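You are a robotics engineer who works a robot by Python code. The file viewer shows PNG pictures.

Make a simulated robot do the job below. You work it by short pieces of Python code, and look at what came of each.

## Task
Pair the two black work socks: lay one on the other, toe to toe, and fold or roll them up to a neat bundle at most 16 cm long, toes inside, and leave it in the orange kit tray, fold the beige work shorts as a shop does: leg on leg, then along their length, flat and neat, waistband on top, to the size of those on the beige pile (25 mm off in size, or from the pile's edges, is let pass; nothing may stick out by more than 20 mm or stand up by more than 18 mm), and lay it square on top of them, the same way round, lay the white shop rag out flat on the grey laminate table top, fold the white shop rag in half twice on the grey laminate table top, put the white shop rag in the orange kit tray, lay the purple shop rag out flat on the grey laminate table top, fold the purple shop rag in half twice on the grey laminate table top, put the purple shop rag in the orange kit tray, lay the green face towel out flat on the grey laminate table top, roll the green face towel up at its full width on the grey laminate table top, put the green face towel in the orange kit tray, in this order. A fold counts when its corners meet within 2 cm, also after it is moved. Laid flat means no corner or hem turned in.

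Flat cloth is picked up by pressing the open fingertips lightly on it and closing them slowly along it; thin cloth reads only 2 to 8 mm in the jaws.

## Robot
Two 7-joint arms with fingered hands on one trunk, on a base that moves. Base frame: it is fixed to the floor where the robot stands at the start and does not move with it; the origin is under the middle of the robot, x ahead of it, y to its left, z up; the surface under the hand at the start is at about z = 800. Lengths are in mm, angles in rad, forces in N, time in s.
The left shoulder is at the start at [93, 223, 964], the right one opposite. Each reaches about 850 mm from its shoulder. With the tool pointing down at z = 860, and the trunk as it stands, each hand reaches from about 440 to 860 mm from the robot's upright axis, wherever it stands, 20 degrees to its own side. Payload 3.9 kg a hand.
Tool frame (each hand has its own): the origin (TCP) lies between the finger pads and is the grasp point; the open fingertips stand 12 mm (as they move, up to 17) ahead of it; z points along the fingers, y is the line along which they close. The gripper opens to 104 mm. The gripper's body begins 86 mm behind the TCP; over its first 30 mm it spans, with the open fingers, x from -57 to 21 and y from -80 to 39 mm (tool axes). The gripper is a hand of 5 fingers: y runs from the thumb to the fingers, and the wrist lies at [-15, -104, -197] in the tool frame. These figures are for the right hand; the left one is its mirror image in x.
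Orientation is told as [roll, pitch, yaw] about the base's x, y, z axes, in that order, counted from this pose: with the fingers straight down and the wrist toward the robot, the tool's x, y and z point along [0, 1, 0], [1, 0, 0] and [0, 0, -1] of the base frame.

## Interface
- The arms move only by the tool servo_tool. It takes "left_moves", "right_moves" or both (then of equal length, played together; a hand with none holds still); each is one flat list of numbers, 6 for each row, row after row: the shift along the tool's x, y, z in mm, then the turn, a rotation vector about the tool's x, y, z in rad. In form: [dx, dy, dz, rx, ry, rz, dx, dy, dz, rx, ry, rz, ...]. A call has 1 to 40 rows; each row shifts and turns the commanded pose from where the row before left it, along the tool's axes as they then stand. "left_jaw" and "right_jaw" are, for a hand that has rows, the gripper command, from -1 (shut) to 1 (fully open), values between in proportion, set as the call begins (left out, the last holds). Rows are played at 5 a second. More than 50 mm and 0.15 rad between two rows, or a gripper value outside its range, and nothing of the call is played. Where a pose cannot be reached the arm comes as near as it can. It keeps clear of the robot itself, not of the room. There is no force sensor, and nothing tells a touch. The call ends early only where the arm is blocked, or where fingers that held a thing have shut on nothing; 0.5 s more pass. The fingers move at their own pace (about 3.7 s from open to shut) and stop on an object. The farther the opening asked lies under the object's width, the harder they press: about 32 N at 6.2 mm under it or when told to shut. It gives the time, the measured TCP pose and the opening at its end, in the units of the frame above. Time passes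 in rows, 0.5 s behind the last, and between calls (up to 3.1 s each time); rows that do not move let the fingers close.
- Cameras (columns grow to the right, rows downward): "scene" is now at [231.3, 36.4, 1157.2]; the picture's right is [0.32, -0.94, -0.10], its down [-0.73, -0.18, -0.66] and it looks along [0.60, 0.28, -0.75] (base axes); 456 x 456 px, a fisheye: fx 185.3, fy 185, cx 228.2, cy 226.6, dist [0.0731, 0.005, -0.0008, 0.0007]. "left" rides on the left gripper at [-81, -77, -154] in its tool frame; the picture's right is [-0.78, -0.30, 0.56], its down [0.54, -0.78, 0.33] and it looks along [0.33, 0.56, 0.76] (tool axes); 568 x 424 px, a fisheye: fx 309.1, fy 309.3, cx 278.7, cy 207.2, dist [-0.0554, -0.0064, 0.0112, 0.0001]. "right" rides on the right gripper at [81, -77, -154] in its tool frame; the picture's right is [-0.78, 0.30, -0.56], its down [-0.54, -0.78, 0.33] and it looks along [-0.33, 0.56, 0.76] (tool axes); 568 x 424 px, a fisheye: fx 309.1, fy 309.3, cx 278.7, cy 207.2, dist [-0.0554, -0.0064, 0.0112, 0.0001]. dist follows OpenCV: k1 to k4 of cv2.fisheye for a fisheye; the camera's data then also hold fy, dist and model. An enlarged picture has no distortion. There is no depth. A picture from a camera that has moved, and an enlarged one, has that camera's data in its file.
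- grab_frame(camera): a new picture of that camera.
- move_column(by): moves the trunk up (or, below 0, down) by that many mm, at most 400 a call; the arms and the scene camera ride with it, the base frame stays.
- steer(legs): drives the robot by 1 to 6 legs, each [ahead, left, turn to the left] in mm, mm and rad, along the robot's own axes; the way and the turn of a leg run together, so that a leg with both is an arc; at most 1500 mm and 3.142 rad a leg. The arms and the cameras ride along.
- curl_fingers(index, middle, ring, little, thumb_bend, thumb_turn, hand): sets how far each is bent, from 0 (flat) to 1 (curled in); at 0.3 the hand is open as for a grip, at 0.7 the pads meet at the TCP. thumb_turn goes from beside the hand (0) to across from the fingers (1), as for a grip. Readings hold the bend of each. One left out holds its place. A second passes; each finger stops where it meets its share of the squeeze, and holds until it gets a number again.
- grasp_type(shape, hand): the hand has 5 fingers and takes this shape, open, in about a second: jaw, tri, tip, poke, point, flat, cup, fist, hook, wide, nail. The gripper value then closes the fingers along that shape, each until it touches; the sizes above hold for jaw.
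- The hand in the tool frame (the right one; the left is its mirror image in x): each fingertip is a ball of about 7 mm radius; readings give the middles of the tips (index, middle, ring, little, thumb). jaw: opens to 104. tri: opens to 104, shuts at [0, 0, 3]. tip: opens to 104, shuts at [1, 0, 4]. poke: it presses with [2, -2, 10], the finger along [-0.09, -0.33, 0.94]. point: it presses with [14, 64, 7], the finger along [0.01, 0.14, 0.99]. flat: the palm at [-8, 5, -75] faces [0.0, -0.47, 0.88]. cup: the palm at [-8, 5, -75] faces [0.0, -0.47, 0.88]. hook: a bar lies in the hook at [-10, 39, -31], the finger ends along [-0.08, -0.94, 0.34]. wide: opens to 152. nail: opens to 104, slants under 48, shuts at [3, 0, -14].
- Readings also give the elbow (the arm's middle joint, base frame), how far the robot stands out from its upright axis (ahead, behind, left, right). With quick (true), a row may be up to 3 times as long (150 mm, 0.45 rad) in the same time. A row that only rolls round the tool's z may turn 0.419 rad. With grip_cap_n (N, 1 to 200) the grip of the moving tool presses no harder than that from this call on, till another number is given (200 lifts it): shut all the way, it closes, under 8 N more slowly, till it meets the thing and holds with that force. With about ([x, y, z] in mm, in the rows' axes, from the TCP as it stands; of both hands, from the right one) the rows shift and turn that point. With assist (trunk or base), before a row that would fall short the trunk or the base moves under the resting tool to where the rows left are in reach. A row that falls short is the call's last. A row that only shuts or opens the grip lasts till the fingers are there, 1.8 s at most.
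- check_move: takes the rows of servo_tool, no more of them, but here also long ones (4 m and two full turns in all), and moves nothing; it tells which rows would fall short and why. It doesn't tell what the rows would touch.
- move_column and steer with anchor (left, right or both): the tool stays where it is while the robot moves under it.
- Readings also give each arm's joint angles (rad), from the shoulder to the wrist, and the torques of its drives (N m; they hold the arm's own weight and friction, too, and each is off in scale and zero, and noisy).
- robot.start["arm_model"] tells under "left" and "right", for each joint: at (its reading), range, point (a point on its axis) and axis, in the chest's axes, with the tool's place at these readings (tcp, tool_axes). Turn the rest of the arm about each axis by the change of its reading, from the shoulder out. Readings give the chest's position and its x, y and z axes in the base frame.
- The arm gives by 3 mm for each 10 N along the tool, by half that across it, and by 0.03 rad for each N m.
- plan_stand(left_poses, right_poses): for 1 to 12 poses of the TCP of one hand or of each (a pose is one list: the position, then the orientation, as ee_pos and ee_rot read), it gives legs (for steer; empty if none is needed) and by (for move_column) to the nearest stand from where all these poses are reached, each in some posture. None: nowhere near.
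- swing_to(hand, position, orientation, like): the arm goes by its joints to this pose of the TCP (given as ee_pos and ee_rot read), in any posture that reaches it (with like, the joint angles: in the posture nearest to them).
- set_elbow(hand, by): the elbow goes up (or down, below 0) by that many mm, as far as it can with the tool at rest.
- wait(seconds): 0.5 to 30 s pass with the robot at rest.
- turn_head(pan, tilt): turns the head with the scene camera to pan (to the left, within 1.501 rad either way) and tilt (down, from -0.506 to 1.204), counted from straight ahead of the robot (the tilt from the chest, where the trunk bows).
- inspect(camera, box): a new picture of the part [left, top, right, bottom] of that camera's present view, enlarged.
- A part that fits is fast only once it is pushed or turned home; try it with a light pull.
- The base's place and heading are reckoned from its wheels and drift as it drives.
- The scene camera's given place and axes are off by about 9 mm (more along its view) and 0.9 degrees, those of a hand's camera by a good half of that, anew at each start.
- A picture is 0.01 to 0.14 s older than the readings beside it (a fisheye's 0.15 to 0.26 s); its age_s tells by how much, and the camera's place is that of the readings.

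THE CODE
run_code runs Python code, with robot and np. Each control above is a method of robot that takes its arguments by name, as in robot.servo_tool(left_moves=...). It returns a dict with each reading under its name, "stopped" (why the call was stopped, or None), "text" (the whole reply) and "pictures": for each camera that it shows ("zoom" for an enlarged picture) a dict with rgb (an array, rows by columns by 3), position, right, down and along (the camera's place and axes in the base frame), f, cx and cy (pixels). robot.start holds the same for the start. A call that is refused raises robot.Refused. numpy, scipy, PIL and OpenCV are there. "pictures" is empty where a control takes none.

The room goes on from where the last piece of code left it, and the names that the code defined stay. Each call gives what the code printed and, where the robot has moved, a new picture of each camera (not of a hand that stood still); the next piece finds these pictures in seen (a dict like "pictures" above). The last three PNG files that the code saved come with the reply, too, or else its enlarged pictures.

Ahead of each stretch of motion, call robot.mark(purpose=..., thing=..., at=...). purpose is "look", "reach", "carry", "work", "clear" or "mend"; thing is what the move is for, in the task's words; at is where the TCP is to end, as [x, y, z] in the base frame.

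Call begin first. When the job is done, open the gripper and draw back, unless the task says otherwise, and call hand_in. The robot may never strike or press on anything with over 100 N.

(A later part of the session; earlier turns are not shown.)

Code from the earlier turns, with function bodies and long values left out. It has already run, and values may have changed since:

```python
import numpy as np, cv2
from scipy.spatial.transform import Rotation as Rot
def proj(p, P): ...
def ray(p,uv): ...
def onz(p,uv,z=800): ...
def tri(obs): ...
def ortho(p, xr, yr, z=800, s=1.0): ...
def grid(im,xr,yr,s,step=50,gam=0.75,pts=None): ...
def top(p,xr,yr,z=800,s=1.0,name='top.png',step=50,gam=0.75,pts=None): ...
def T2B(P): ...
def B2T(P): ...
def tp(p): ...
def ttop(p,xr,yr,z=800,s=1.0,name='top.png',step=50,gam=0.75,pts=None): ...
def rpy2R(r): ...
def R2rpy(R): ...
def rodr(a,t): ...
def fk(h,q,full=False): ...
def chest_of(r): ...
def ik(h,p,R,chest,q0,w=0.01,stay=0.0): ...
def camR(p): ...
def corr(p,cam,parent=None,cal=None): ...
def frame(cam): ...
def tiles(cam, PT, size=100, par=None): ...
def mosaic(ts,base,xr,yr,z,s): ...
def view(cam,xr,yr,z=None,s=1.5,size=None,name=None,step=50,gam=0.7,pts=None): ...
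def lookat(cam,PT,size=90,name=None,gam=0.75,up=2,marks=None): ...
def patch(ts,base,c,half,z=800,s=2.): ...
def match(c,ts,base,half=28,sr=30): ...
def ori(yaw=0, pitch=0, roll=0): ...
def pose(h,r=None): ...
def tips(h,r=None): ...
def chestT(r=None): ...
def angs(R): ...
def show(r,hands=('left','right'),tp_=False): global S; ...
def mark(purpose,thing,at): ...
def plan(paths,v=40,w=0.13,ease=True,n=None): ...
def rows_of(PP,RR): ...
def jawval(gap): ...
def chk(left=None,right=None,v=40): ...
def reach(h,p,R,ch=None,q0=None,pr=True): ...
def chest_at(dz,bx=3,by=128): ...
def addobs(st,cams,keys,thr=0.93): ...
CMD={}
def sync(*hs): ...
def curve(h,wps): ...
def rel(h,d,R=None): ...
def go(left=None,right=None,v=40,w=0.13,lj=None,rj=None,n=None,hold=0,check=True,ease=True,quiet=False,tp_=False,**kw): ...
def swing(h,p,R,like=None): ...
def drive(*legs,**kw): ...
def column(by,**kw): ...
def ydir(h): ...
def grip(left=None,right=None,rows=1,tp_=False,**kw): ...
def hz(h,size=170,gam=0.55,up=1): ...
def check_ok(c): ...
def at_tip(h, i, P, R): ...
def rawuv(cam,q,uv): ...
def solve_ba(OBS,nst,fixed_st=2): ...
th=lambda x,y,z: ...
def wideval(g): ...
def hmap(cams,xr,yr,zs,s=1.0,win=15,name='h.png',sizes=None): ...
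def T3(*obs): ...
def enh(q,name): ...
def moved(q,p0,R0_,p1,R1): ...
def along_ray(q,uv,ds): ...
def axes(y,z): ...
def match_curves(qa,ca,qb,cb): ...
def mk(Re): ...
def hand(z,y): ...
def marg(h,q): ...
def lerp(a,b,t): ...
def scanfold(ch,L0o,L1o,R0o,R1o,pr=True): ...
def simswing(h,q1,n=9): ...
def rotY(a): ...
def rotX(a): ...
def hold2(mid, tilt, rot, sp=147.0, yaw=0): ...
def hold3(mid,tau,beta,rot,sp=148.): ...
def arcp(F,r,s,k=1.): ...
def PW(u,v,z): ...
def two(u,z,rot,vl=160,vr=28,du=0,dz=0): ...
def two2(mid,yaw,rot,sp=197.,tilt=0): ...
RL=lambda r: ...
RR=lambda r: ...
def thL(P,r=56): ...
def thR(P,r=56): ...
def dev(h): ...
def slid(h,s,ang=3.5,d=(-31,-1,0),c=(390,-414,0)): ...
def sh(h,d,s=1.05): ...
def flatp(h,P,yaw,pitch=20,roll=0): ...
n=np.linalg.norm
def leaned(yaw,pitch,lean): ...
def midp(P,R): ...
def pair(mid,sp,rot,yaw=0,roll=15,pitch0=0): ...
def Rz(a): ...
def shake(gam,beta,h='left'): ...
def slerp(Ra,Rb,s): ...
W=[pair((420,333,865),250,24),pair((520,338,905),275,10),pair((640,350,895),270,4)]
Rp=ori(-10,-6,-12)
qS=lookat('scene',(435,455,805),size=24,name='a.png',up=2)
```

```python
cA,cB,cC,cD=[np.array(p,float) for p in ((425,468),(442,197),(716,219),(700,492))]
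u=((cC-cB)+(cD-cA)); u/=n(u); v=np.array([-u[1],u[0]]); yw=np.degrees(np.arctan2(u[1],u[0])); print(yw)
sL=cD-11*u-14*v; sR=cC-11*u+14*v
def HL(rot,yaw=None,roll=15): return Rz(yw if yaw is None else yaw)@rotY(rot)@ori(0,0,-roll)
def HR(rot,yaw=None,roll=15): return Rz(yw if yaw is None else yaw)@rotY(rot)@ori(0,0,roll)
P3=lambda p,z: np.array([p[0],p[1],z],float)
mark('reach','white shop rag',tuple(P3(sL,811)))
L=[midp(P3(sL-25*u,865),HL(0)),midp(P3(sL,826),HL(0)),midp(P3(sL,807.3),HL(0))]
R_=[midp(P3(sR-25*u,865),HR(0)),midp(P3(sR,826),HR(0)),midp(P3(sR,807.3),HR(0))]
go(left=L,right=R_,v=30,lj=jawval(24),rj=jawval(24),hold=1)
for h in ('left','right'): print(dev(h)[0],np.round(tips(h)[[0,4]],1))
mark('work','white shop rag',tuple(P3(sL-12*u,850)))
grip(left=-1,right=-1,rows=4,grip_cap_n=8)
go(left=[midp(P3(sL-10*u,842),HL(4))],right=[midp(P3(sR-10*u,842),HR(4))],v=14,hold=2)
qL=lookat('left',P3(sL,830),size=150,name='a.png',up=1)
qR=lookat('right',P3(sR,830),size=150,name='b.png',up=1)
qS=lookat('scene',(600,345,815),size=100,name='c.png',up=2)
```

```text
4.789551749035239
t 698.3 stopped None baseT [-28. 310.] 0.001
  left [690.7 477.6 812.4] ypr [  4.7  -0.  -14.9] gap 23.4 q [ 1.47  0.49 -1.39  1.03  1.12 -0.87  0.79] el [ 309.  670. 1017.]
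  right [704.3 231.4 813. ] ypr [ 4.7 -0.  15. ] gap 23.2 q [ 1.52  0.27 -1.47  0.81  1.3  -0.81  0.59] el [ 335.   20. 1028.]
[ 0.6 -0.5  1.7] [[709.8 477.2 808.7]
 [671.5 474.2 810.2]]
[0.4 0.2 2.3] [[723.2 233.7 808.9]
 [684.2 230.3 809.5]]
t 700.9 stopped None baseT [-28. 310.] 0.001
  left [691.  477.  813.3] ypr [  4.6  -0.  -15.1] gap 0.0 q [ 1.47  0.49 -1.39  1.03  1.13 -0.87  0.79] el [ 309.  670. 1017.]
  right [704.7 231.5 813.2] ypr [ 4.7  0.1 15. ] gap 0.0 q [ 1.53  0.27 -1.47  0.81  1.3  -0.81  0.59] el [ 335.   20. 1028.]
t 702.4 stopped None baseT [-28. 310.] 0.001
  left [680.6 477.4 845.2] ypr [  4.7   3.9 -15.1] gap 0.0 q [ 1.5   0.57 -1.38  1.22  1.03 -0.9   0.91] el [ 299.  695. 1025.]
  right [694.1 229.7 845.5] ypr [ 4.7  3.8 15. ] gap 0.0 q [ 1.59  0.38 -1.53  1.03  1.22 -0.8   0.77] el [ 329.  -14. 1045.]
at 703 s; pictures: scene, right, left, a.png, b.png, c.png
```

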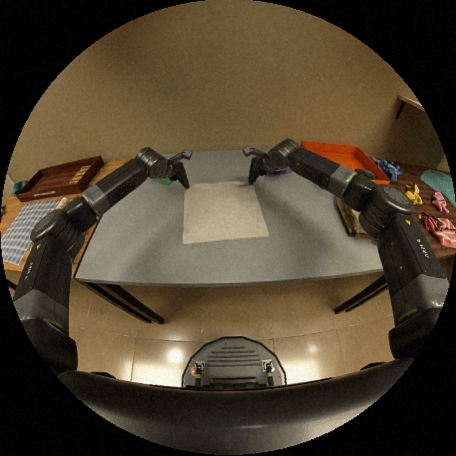

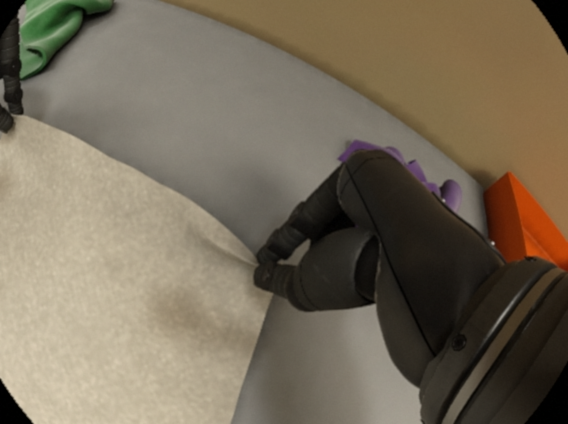

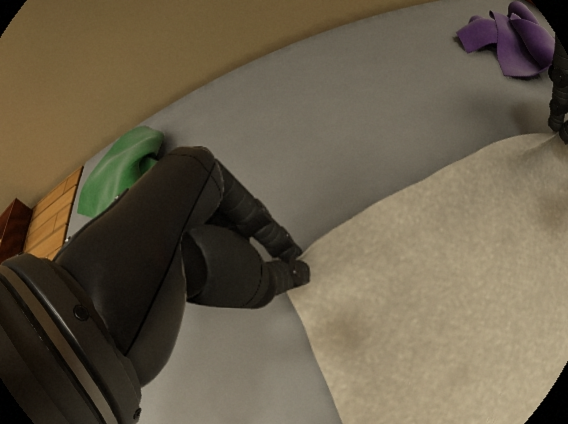

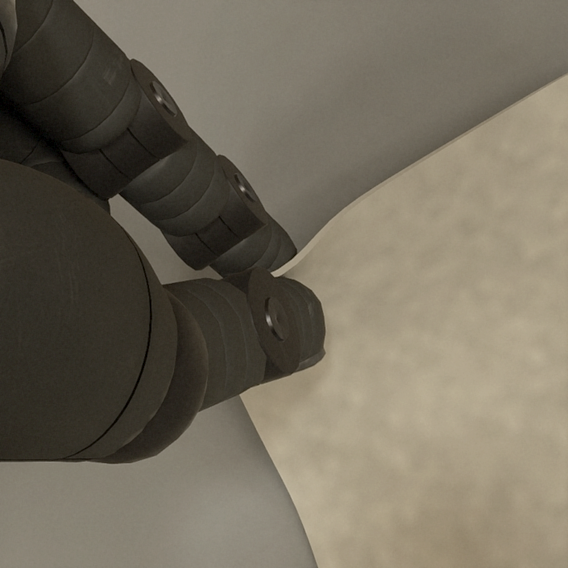

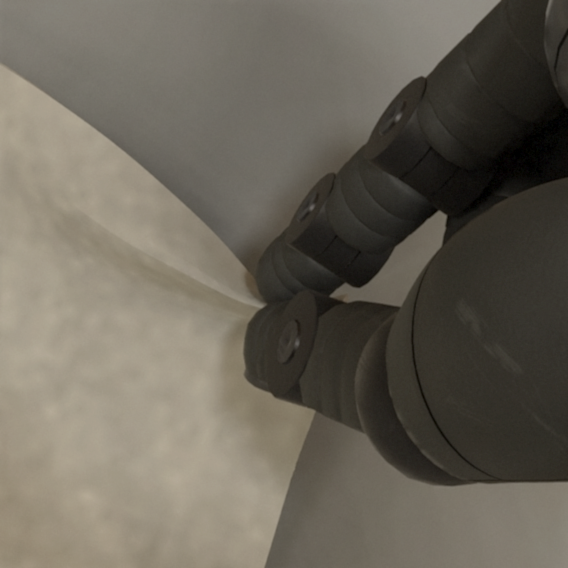

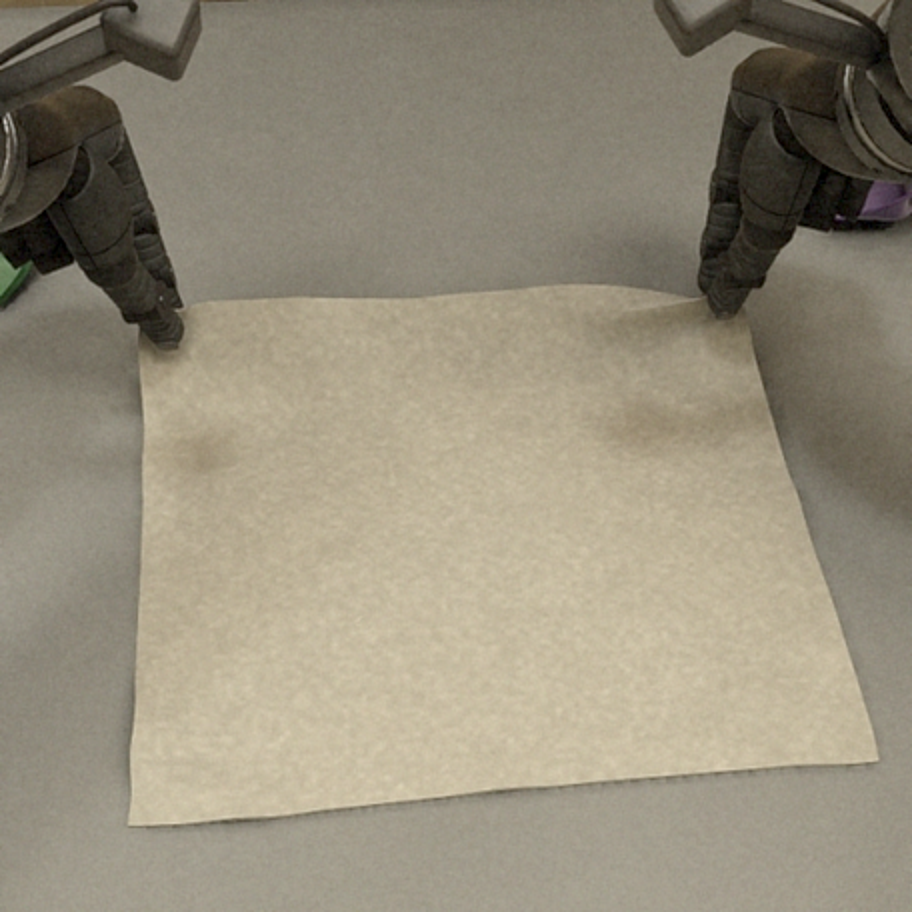

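```python
cA=onz(qS,(128,826),802)[:2]; cB=onz(qS,(878,760),802)[:2]; print(cA,cB)
eL=cA+13*u-14*v; eR=cB+15*u+14*v
def arc(s,e,a,k=0.82,z0=812):
    m=(s+e)/2; r=n(s-e)/2; d=(s-e)/n(s-e); a=np.radians(a)
    return P3(m+d*r*np.cos(a),z0+k*r*np.sin(a))
mark('work','white shop rag',tuple(P3(eL,820)))
angs=[(35,10),(60,18),(90,27),(120,35),(145,40),(160,42)]
L=[midp(arc(sL,eL,a),HL(r)) for a,r in angs]; R_=[midp(arc(sR,eR,a),HR(r)) for a,r in angs]
go(left=L,right=R_,v=26,hold=3)
v1=view('scene',(380,680),(130,530),z=802,s=2.4,name='a.png')
qL=lookat('left',P3(eL,825),size=220,name='b.png',up=1)
qR=lookat('right',P3(eR,825),size=220,name='c.png',up=1)
```

```text
[437.06 465.52] [460.33 192.21]
t 705.9 stopped None baseT [-28. 310.] 0.001
Traceback (most recent call last):
  File "code236", line 9, in <module>
    go(left=L,right=R_,v=26,hold=3)
    ~~^^^^^^^^^^^^^^^^^^^^^^^^^^^^^
TypeError: 'list' object is not callable
at 706 s; pictures: scene, right, left
```

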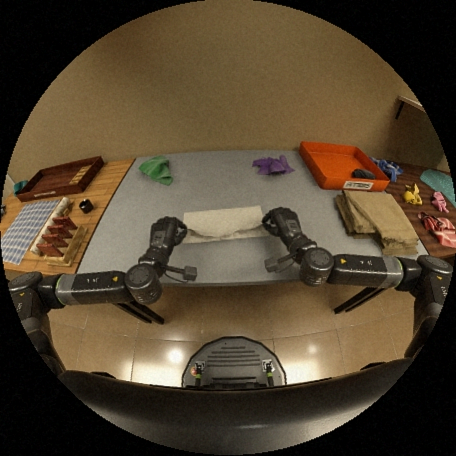

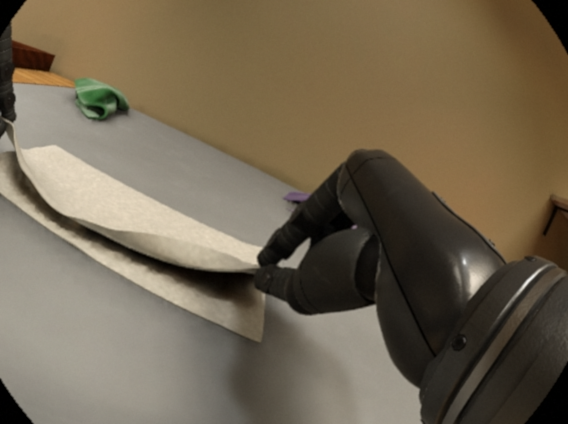

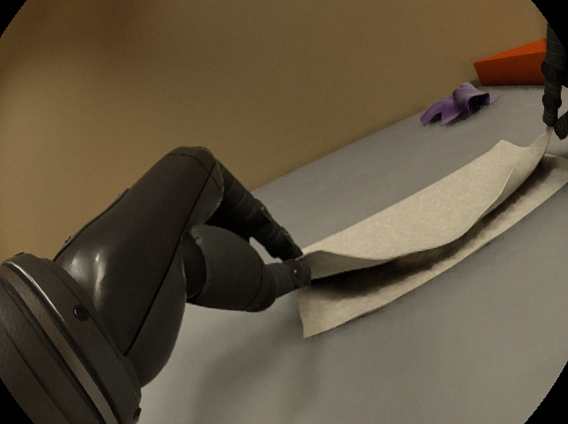

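```python
def angs(R):
    e=Rot.from_matrix(R@np.array([[0,1,0],[1,0,0],[0,0,-1.]]).T).as_euler('ZYX',degrees=True); return np.round(np.array([e[0],-e[1],e[2]]),1)
for h in ('left','right'): print(pose(h)[0],CMD[h][0],angs(pose(h)[1]))
used=set()
for f in (go,view,lookat,grip,ori,chk,drive,column,show,sync,pose,tips,T3,onz,mark,hmap,reach,ik,swing,jawval,rel,at_tip,hz):
    used|=set(f.__code__.co_names)
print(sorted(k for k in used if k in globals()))
v1=view('scene',(380,680),(130,530),z=802,s=2.4,name='a.png')
qL=lookat('left',P3(eL,825),size=220,name='b.png',up=1)
qR=lookat('right',P3(eR,825),size=220,name='c.png',up=1)
```

```text
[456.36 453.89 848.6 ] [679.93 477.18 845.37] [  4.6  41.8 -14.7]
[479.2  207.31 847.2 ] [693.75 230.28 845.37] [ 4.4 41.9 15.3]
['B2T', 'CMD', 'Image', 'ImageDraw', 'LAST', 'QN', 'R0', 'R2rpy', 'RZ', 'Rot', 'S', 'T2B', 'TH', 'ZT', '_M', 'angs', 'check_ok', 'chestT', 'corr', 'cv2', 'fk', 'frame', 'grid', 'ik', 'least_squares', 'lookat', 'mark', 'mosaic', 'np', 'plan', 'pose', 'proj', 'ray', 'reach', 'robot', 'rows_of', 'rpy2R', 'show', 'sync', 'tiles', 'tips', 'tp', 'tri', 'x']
at 706 s; pictures: a.png, b.png, c.png
```

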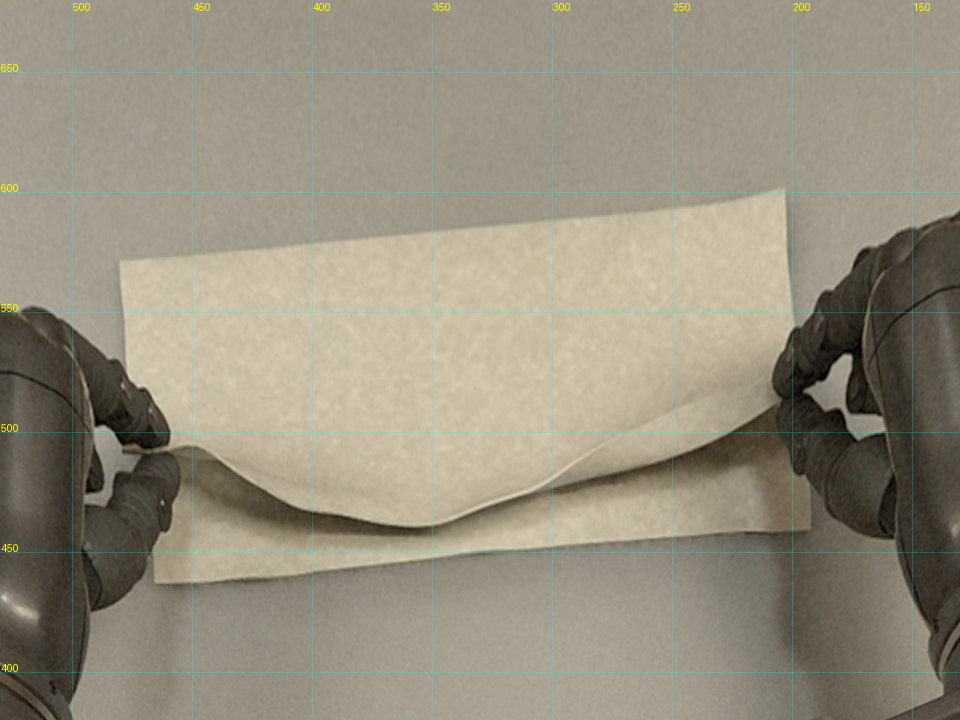

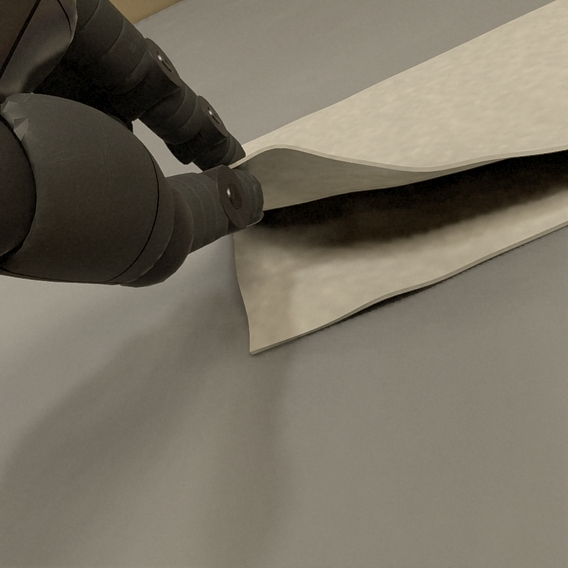

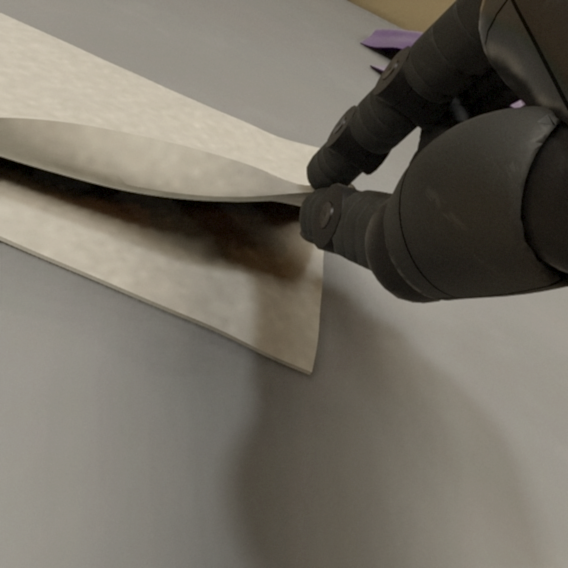

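```python
sync()
eL=cA+10*u-11.5*v; eR=cB+15*u+12*v
go(left=[midp(P3(eL+2*u,828),HL(44)),midp(P3(eL,817),HL(45))],right=[midp(P3(eR+2*u,828),HR(44)),midp(P3(eR,817),HR(45))],v=12)
mark('clear','white shop rag',tuple(P3(eL-30*u,870)))
go(left=[midp(P3(eL-3*u,826),HL(45))],right=[midp(P3(eR-3*u,826),HR(45))],n=4,lj=jawval(26),rj=jawval(26),hold=1)
go(left=[midp(P3(eL-20*u,832),HL(42)),midp(P3(eL-22*u+15*v,870),HL(32))],right=[midp(P3(eR-22*u,832),HR(42)),midp(P3(eR-26*u-15*v,870),HR(32))],v=18,hold=3)
v1=view('scene',(380,680),(130,530),z=803,s=2.4,name='a.png')
qL=lookat('left',P3(eL,805),size=220,name='b.png',up=1)
qR=lookat('right',P3(eR,805),size=220,name='c.png',up=1)
```

```text
t 707.2 stopped None baseT [-28. 310.] 0.001
  left [445.3 455.7 819.7] ypr [  4.9  45.2 -15.1] gap 0.0 q [ 0.92  0.97 -1.53  2.29 -0.67 -1.23  1.88] el [161. 792. 937.]
  right [471.3 204.1 819.6] ypr [ 5.6 45.3 14.5] gap 0.0 q [ 0.98  0.92 -1.52  2.19 -0.63 -1.    1.87] el [ 181. -162.  940.]
t 708.6 stopped None baseT [-28. 310.] 0.001
  left [442.5 455.  828.3] ypr [  4.9  45.2 -15.1] gap 24.6 q [ 0.92  0.97 -1.52  2.32 -0.65 -1.25  1.86] el [161. 793. 940.]
  right [468.9 204.  828. ] ypr [ 5.5 45.2 14.5] gap 27.2 q [ 1.01  0.93 -1.54  2.21 -0.61 -1.02  1.87] el [ 183. -164.  947.]
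t 710.5 stopped None baseT [-28. 310.] 0.001
  left [422.5 468.7 872.6] ypr [  5.   32.  -15.2] gap 23.9 q [ 1.1   1.08 -1.42  2.5  -0.12 -1.28  1.71] el [161. 813. 987.]
  right [447.1 187.  872.5] ypr [ 4.8 32.1 14.7] gap 27.3 q [ 1.21  1.03 -1.47  2.39 -0.04 -1.07  1.65] el [ 182. -184.  995.]
at 711 s; pictures: scene, right, left, a.png, b.png, c.png
```

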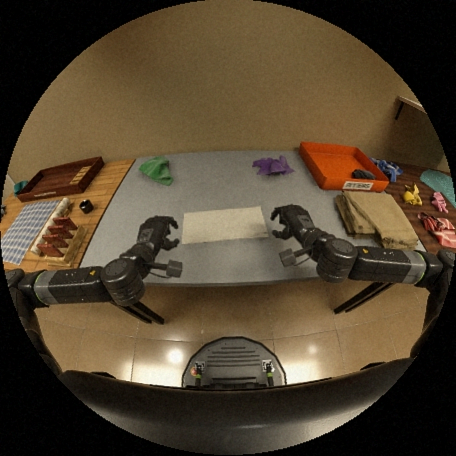

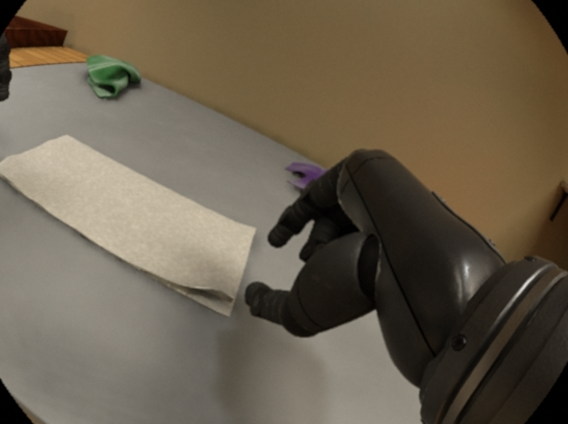

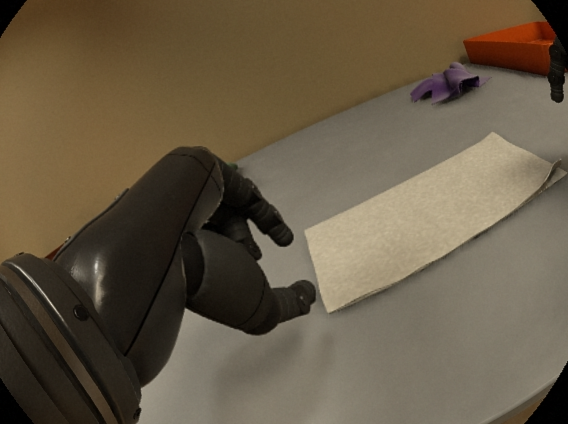

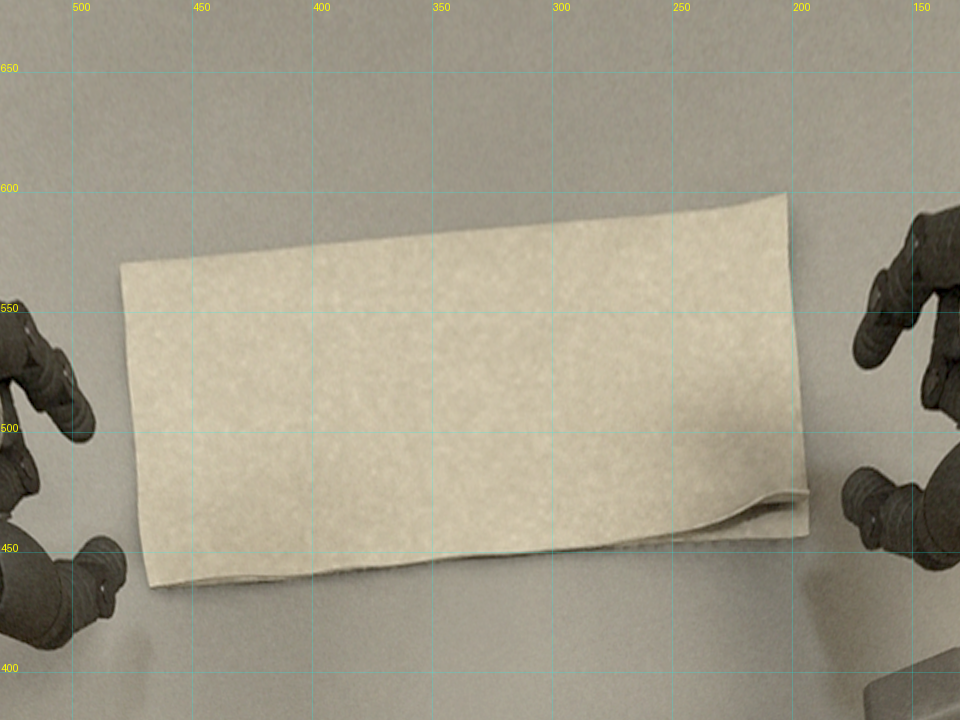

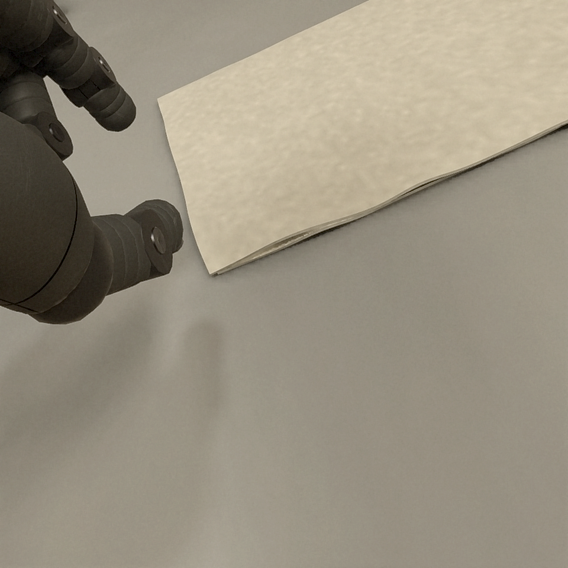

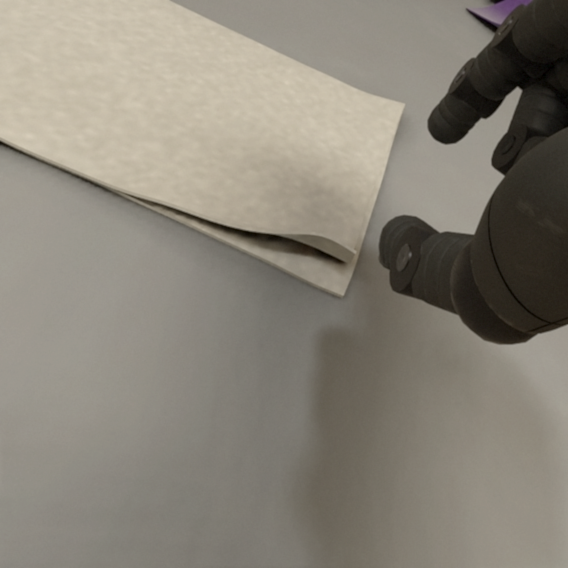

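```python
mark('work','white shop rag',(445,205,818))
Rq=HR(-8)
go(right=[((462,196,868),HR(12)),at_tip('right',0,(484,207,830),Rq),at_tip('right',0,(482,207,819),Rq),at_tip('right',0,(467,205,811),Rq),at_tip('right',0,(466,205,809.5),Rq)],
   left=[((430,490,885),HL(28)),((445,540,905),ori(-10,22,-12)),((460,590,920),ori(-20,18,-10)),((465,620,930),ori(-28,16,-8)),((468,630,932),ori(-30,15,-8))],v=22,hold=2)
mark('reach','white shop rag',(492,455,860))
R2=leaned(95,0,-14)
R_=[at_tip('right',0,(468,207,845),Rq),((478,290,890),ori(45,0,2)),((490,420,885),leaned(85,0,-11)),((492,452,860),R2)]
print(chk(right=R_)['text'][:200])
go(right=R_,v=32,rj=jawval(30),hold=3)
v1=view('scene',(380,680),(130,530),z=803,s=2.4,name='a.png')
v2=view('left',(380,680),(330,530),z=803,s=3,name='b.png',step=20)
v3=view('right',(380,680),(330,530),z=803,s=3,name='c.png',step=20)
```

```text
t 713.9 stopped None baseT [-28. 310.] 0.001
  left [467.6 630.3 931. ] ypr [-29.9  15.2  -8.3] gap 23.9 q [ 1.48  1.45 -1.3   1.9   1.82 -0.74 -0.15] el [  76.  856. 1073.]
  right [447.2 202.5 816.5] ypr [ 4.8 -7.7 14.6] gap 26.9 q [ 1.48  0.84 -1.51  2.04  0.98 -1.13  1.31] el [ 247. -144. 1030.]
every row is in reach
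right fingertips at the last pose, as now bent (base frame): [[299.0, 610.0, 855.0], [304.0, 588.0, 907.0], [319.0, 591.0, 919.0], [328.0, 594.0, 928.0], [316.0, 574.0, 856.0]]
t 718.3 stopped None baseT [-28. 310.] 0.001
  right [491.3 451.5 859.3] ypr [ 95.2  -0.2 -14.2] gap 30.6 q [ 1.58  0.13 -1.48  1.36  1.54 -0.94 -0.55] el [ 344.   65. 1045.]
at 718 s; pictures: scene, right, left, a.png, b.png, c.png
```

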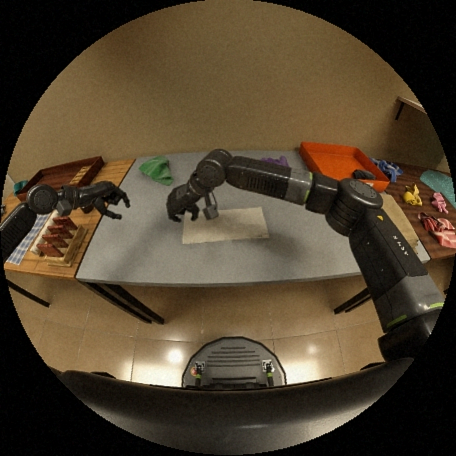

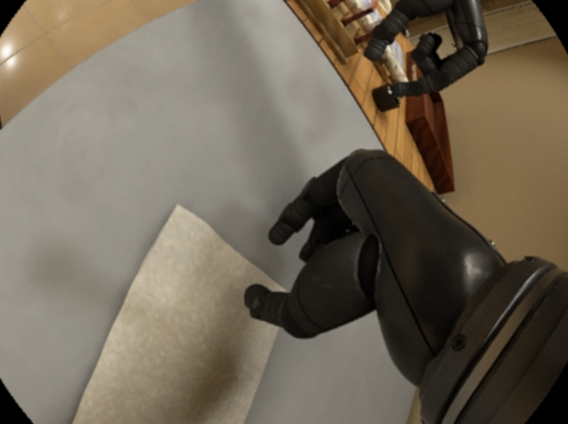

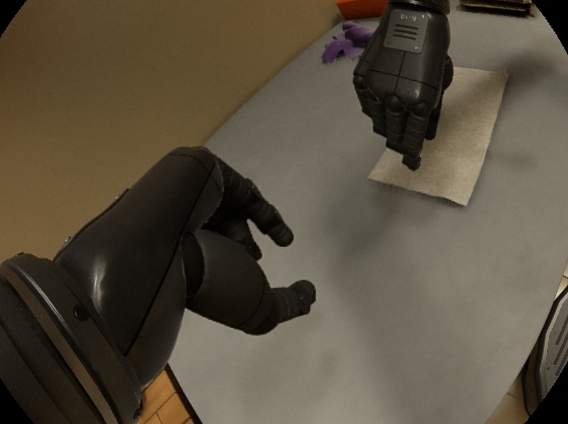

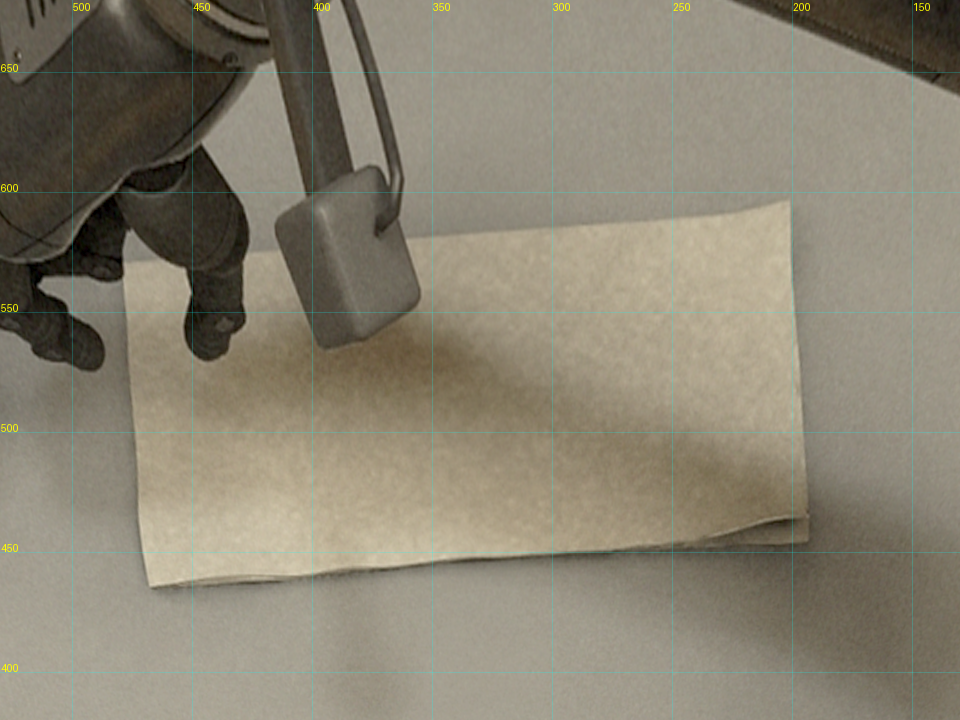

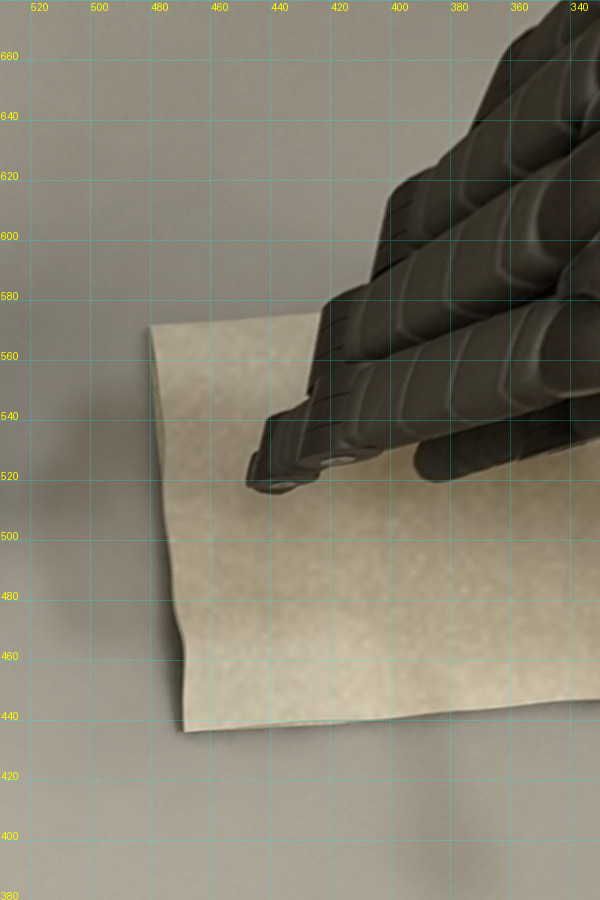

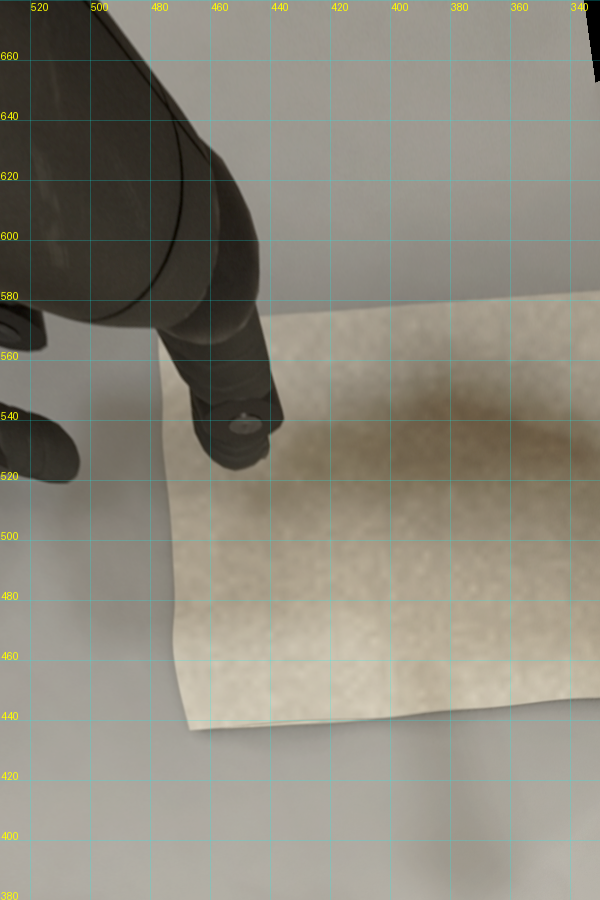

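```python
R2=leaned(95,-3,-14)
s2=np.array([494.,458.])
go(right=[midp(P3(s2,826),R2),midp(P3(s2,808.3),R2)],v=18,hold=1)
print(dev('right')[0],np.round(tips('right')[[0,4]],1))
mark('work','white shop rag',tuple(P3(s2-10*v,845)))
go(right=[midp(P3(s2-5*v,808.5),R2)],n=6,rj=-1,hold=3,grip_cap_n=10)
go(right=[midp(P3(s2-16*v,845),leaned(95,2,-14))],v=14,hold=2)
qL=lookat('left',P3(s2,825),size=170,name='a.png',up=2)
qS=lookat('scene',(510,345,815),size=90,name='c.png',up=2)
```

```text
t 719.5 stopped None baseT [-28. 310.] 0.001
  right [492.2 458.7 813.7] ypr [ 94.6  -3.  -14.6] gap 30.8 q [ 1.53  0.08 -1.54  1.3   1.47 -0.91 -0.55] el [ 342.   83. 1026.]
[-1.   0.6  2. ] [[491.4 480.1 809. ]
 [494.7 436.  811.4]]
t 723.3 stopped None baseT [-28. 310.] 0.001
  right [492.1 453.8 813.3] ypr [ 94.7  -3.1 -14.5] gap 0.0 q [ 1.53  0.09 -1.54  1.31  1.47 -0.91 -0.55] el [ 341.   78. 1026.]
t 725.0 stopped None baseT [-28. 310.] 0.001
  right [493.5 441.8 848.2] ypr [ 95.8   1.8 -14.5] gap 0.0 q [ 1.55  0.17 -1.48  1.38  1.55 -0.9  -0.6 ] el [ 341.   51. 1033.]
at 725 s; pictures: scene, right, a.png, c.png
```

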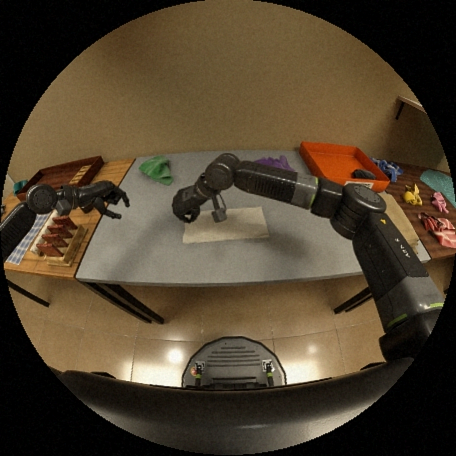

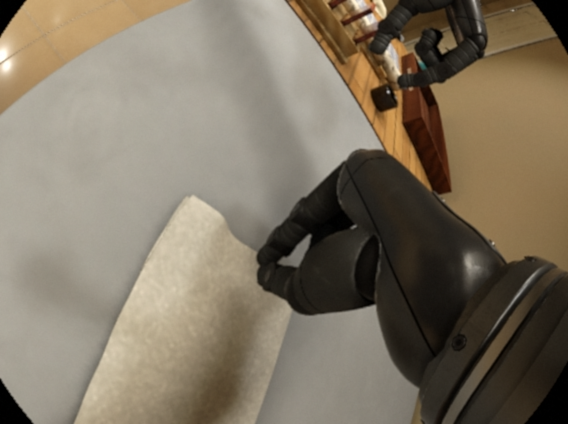

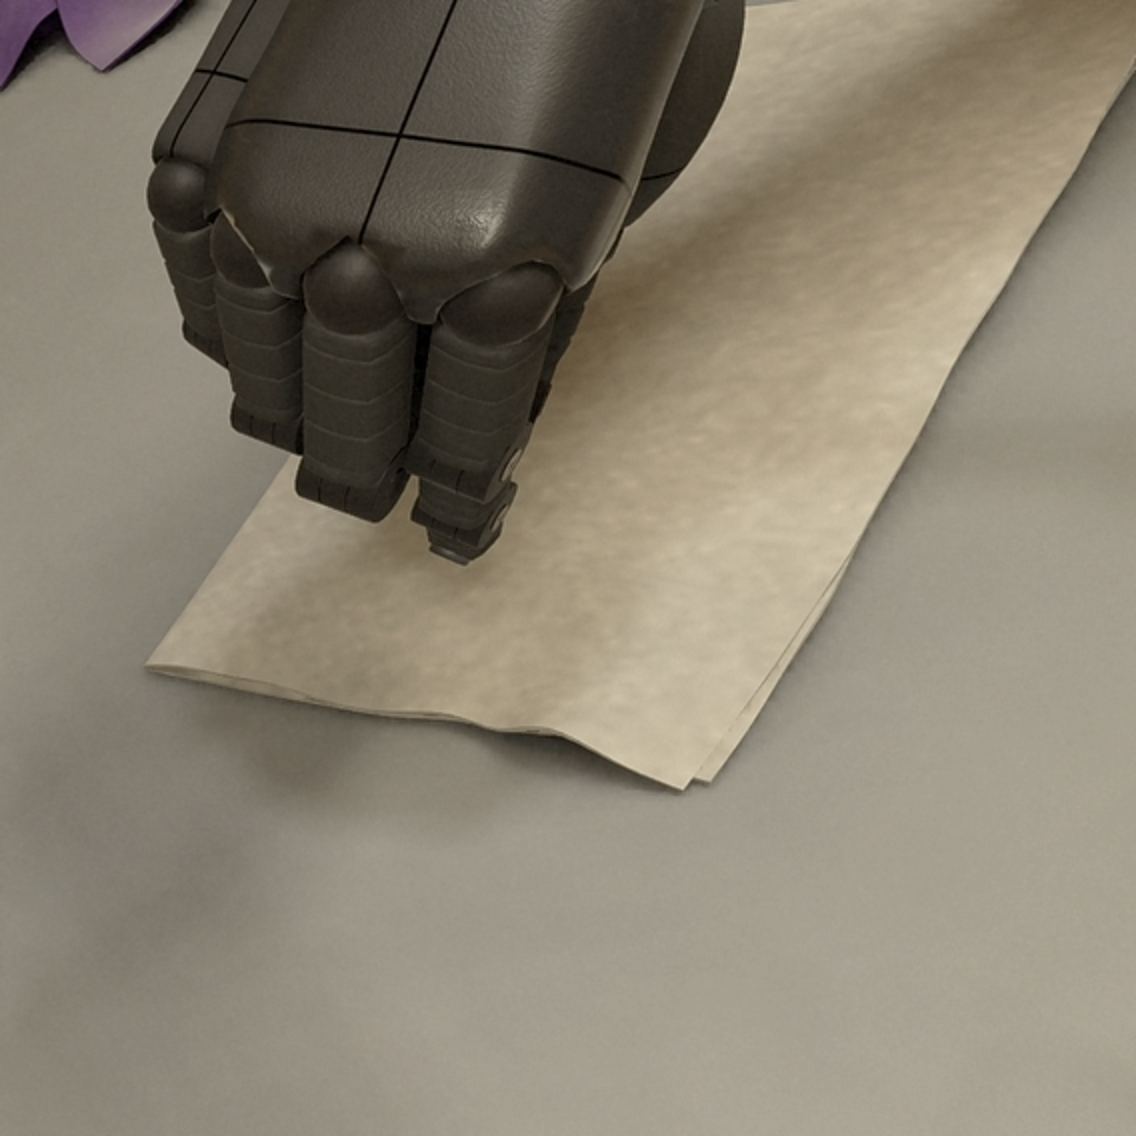

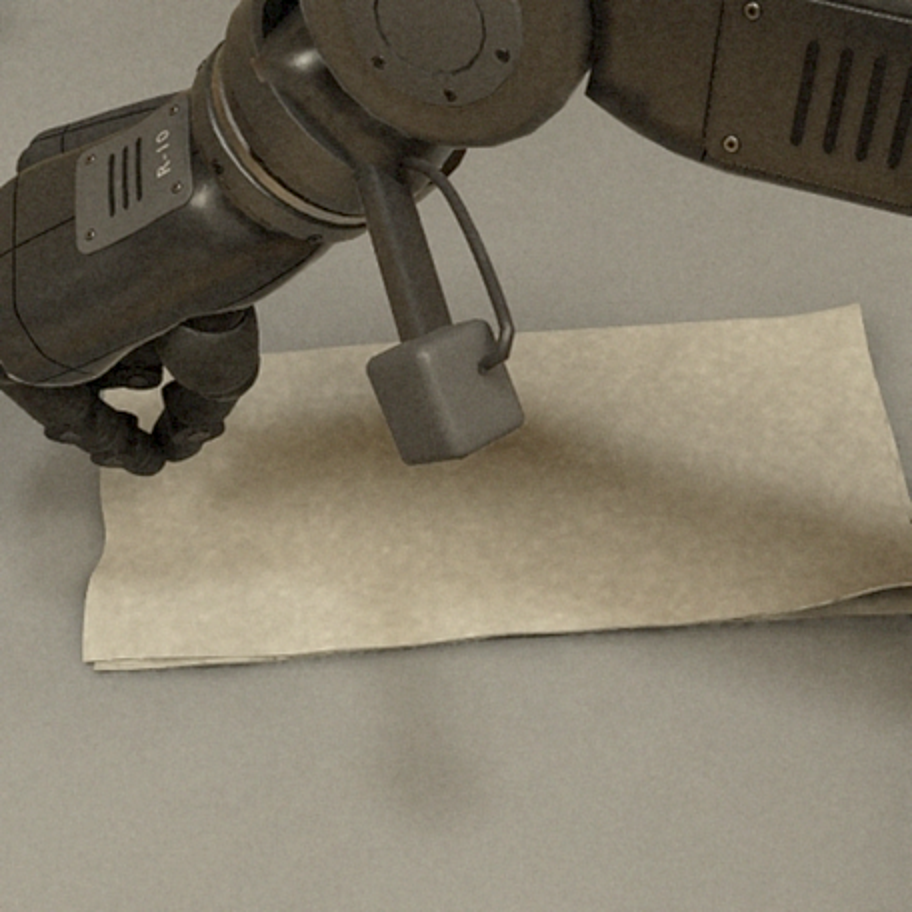

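```python
v1=view('scene',(380,680),(130,530),z=803,s=2.4,name='a.png')
v2=view('left',(380,680),(330,530),z=803,s=3,name='b.png',step=20)
v3=view('right',(380,680),(330,530),z=803,s=3,name='c.png',step=20)
```

```text
at 725 s; pictures: a.png, b.png, c.png
```

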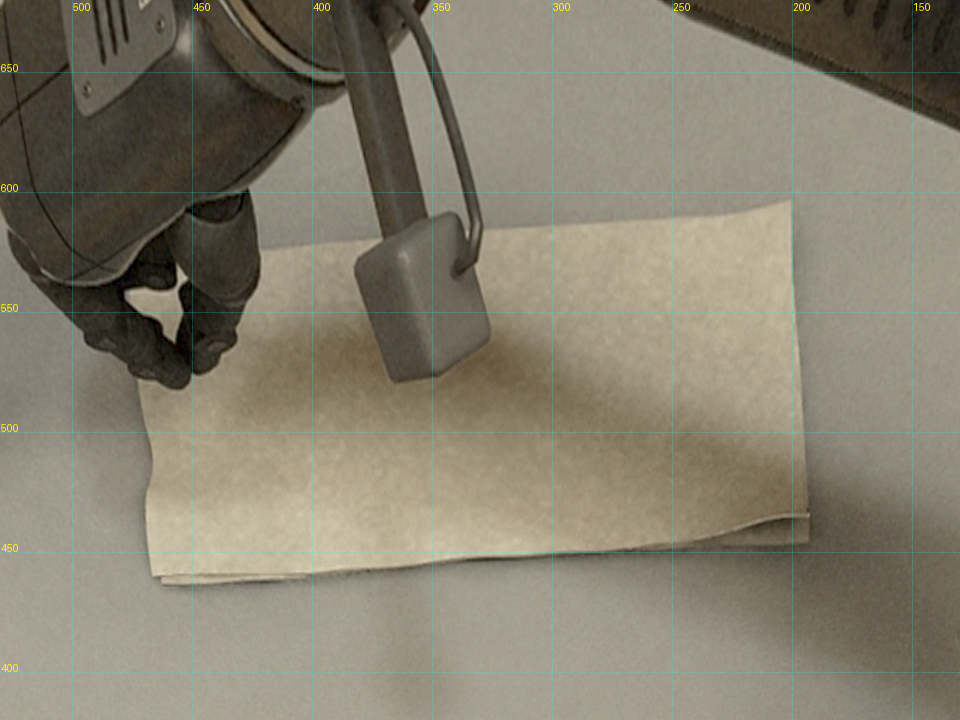

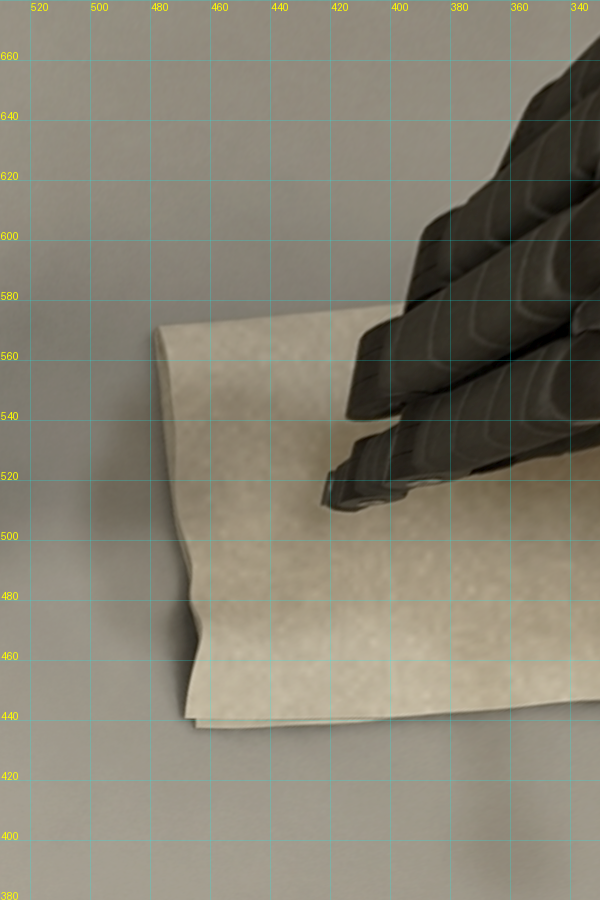

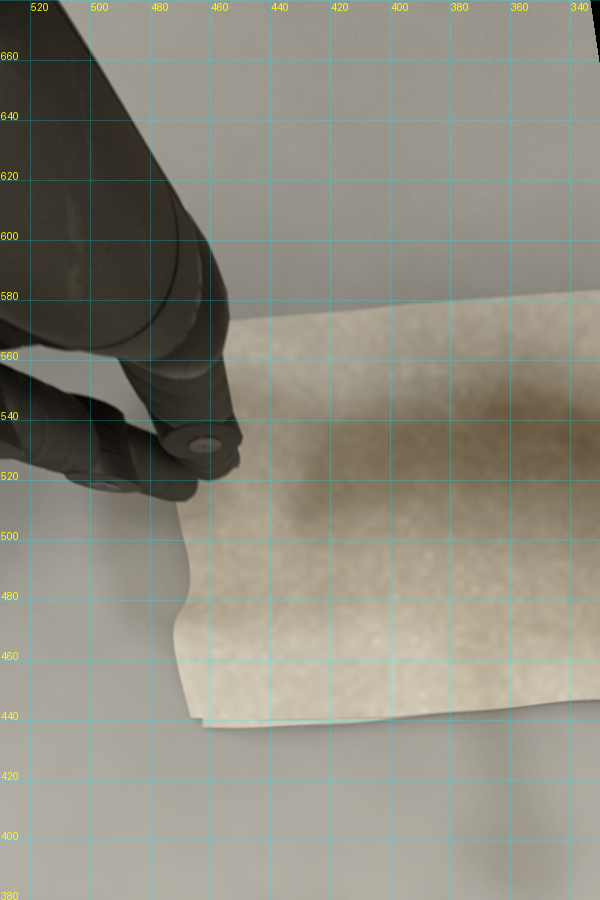

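```python
R2=leaned(95,1,-14)
s2=np.array([491.,449.5])
mark('mend','white shop rag',tuple(P3(s2,810)))
go(right=[midp(P3(s2,826),R2)],n=4,rj=jawval(38),hold=1)
go(right=[midp(P3(s2,806.5),R2)],v=10,hold=1)
print(dev('right')[0],np.round(tips('right')[[0,4]],1))
grip(right=-1,rows=5,grip_cap_n=14)
print(dev('right')[0],np.round(tips('right')[[0,4]],1))
qL=lookat('left',P3(s2,815),size=110,name='a.png',up=2)
qR=lookat('right',P3(s2,812),size=170,name='b.png',up=2)
```

```text
t 726.5 stopped None baseT [-28. 310.] 0.001
  right [488.7 449.1 828.7] ypr [ 95.7   0.6 -14.1] gap 39.2 q [ 1.53  0.14 -1.5   1.36  1.51 -0.89 -0.57] el [ 341.   61. 1026.]
t 727.5 stopped None baseT [-28. 310.] 0.001
  right [488.1 449.3 812.9] ypr [ 95.6   0.6 -14.3] gap 39.6 q [ 1.5   0.14 -1.52  1.35  1.49 -0.87 -0.58] el [ 340.   62. 1016.]
    right stands off its aim by [-2.1 -0.1  3. ]
[-2.1 -0.1  3. ] [[487.3 475.9 808.7]
 [492.4 421.5 809.6]]
t 731.1 stopped None baseT [-28. 310.] 0.001
  right [488.4 449.2 812.7] ypr [ 95.6   0.7 -14.2] gap 0.0 q [ 1.5   0.14 -1.52  1.35  1.49 -0.87 -0.58] el [ 340.   62. 1016.]
[-1.8 -0.1  2.8] [[487.3 452.3 808.8]
 [492.4 438.4 810.4]]
at 731 s; pictures: scene, right, a.png, b.png
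```

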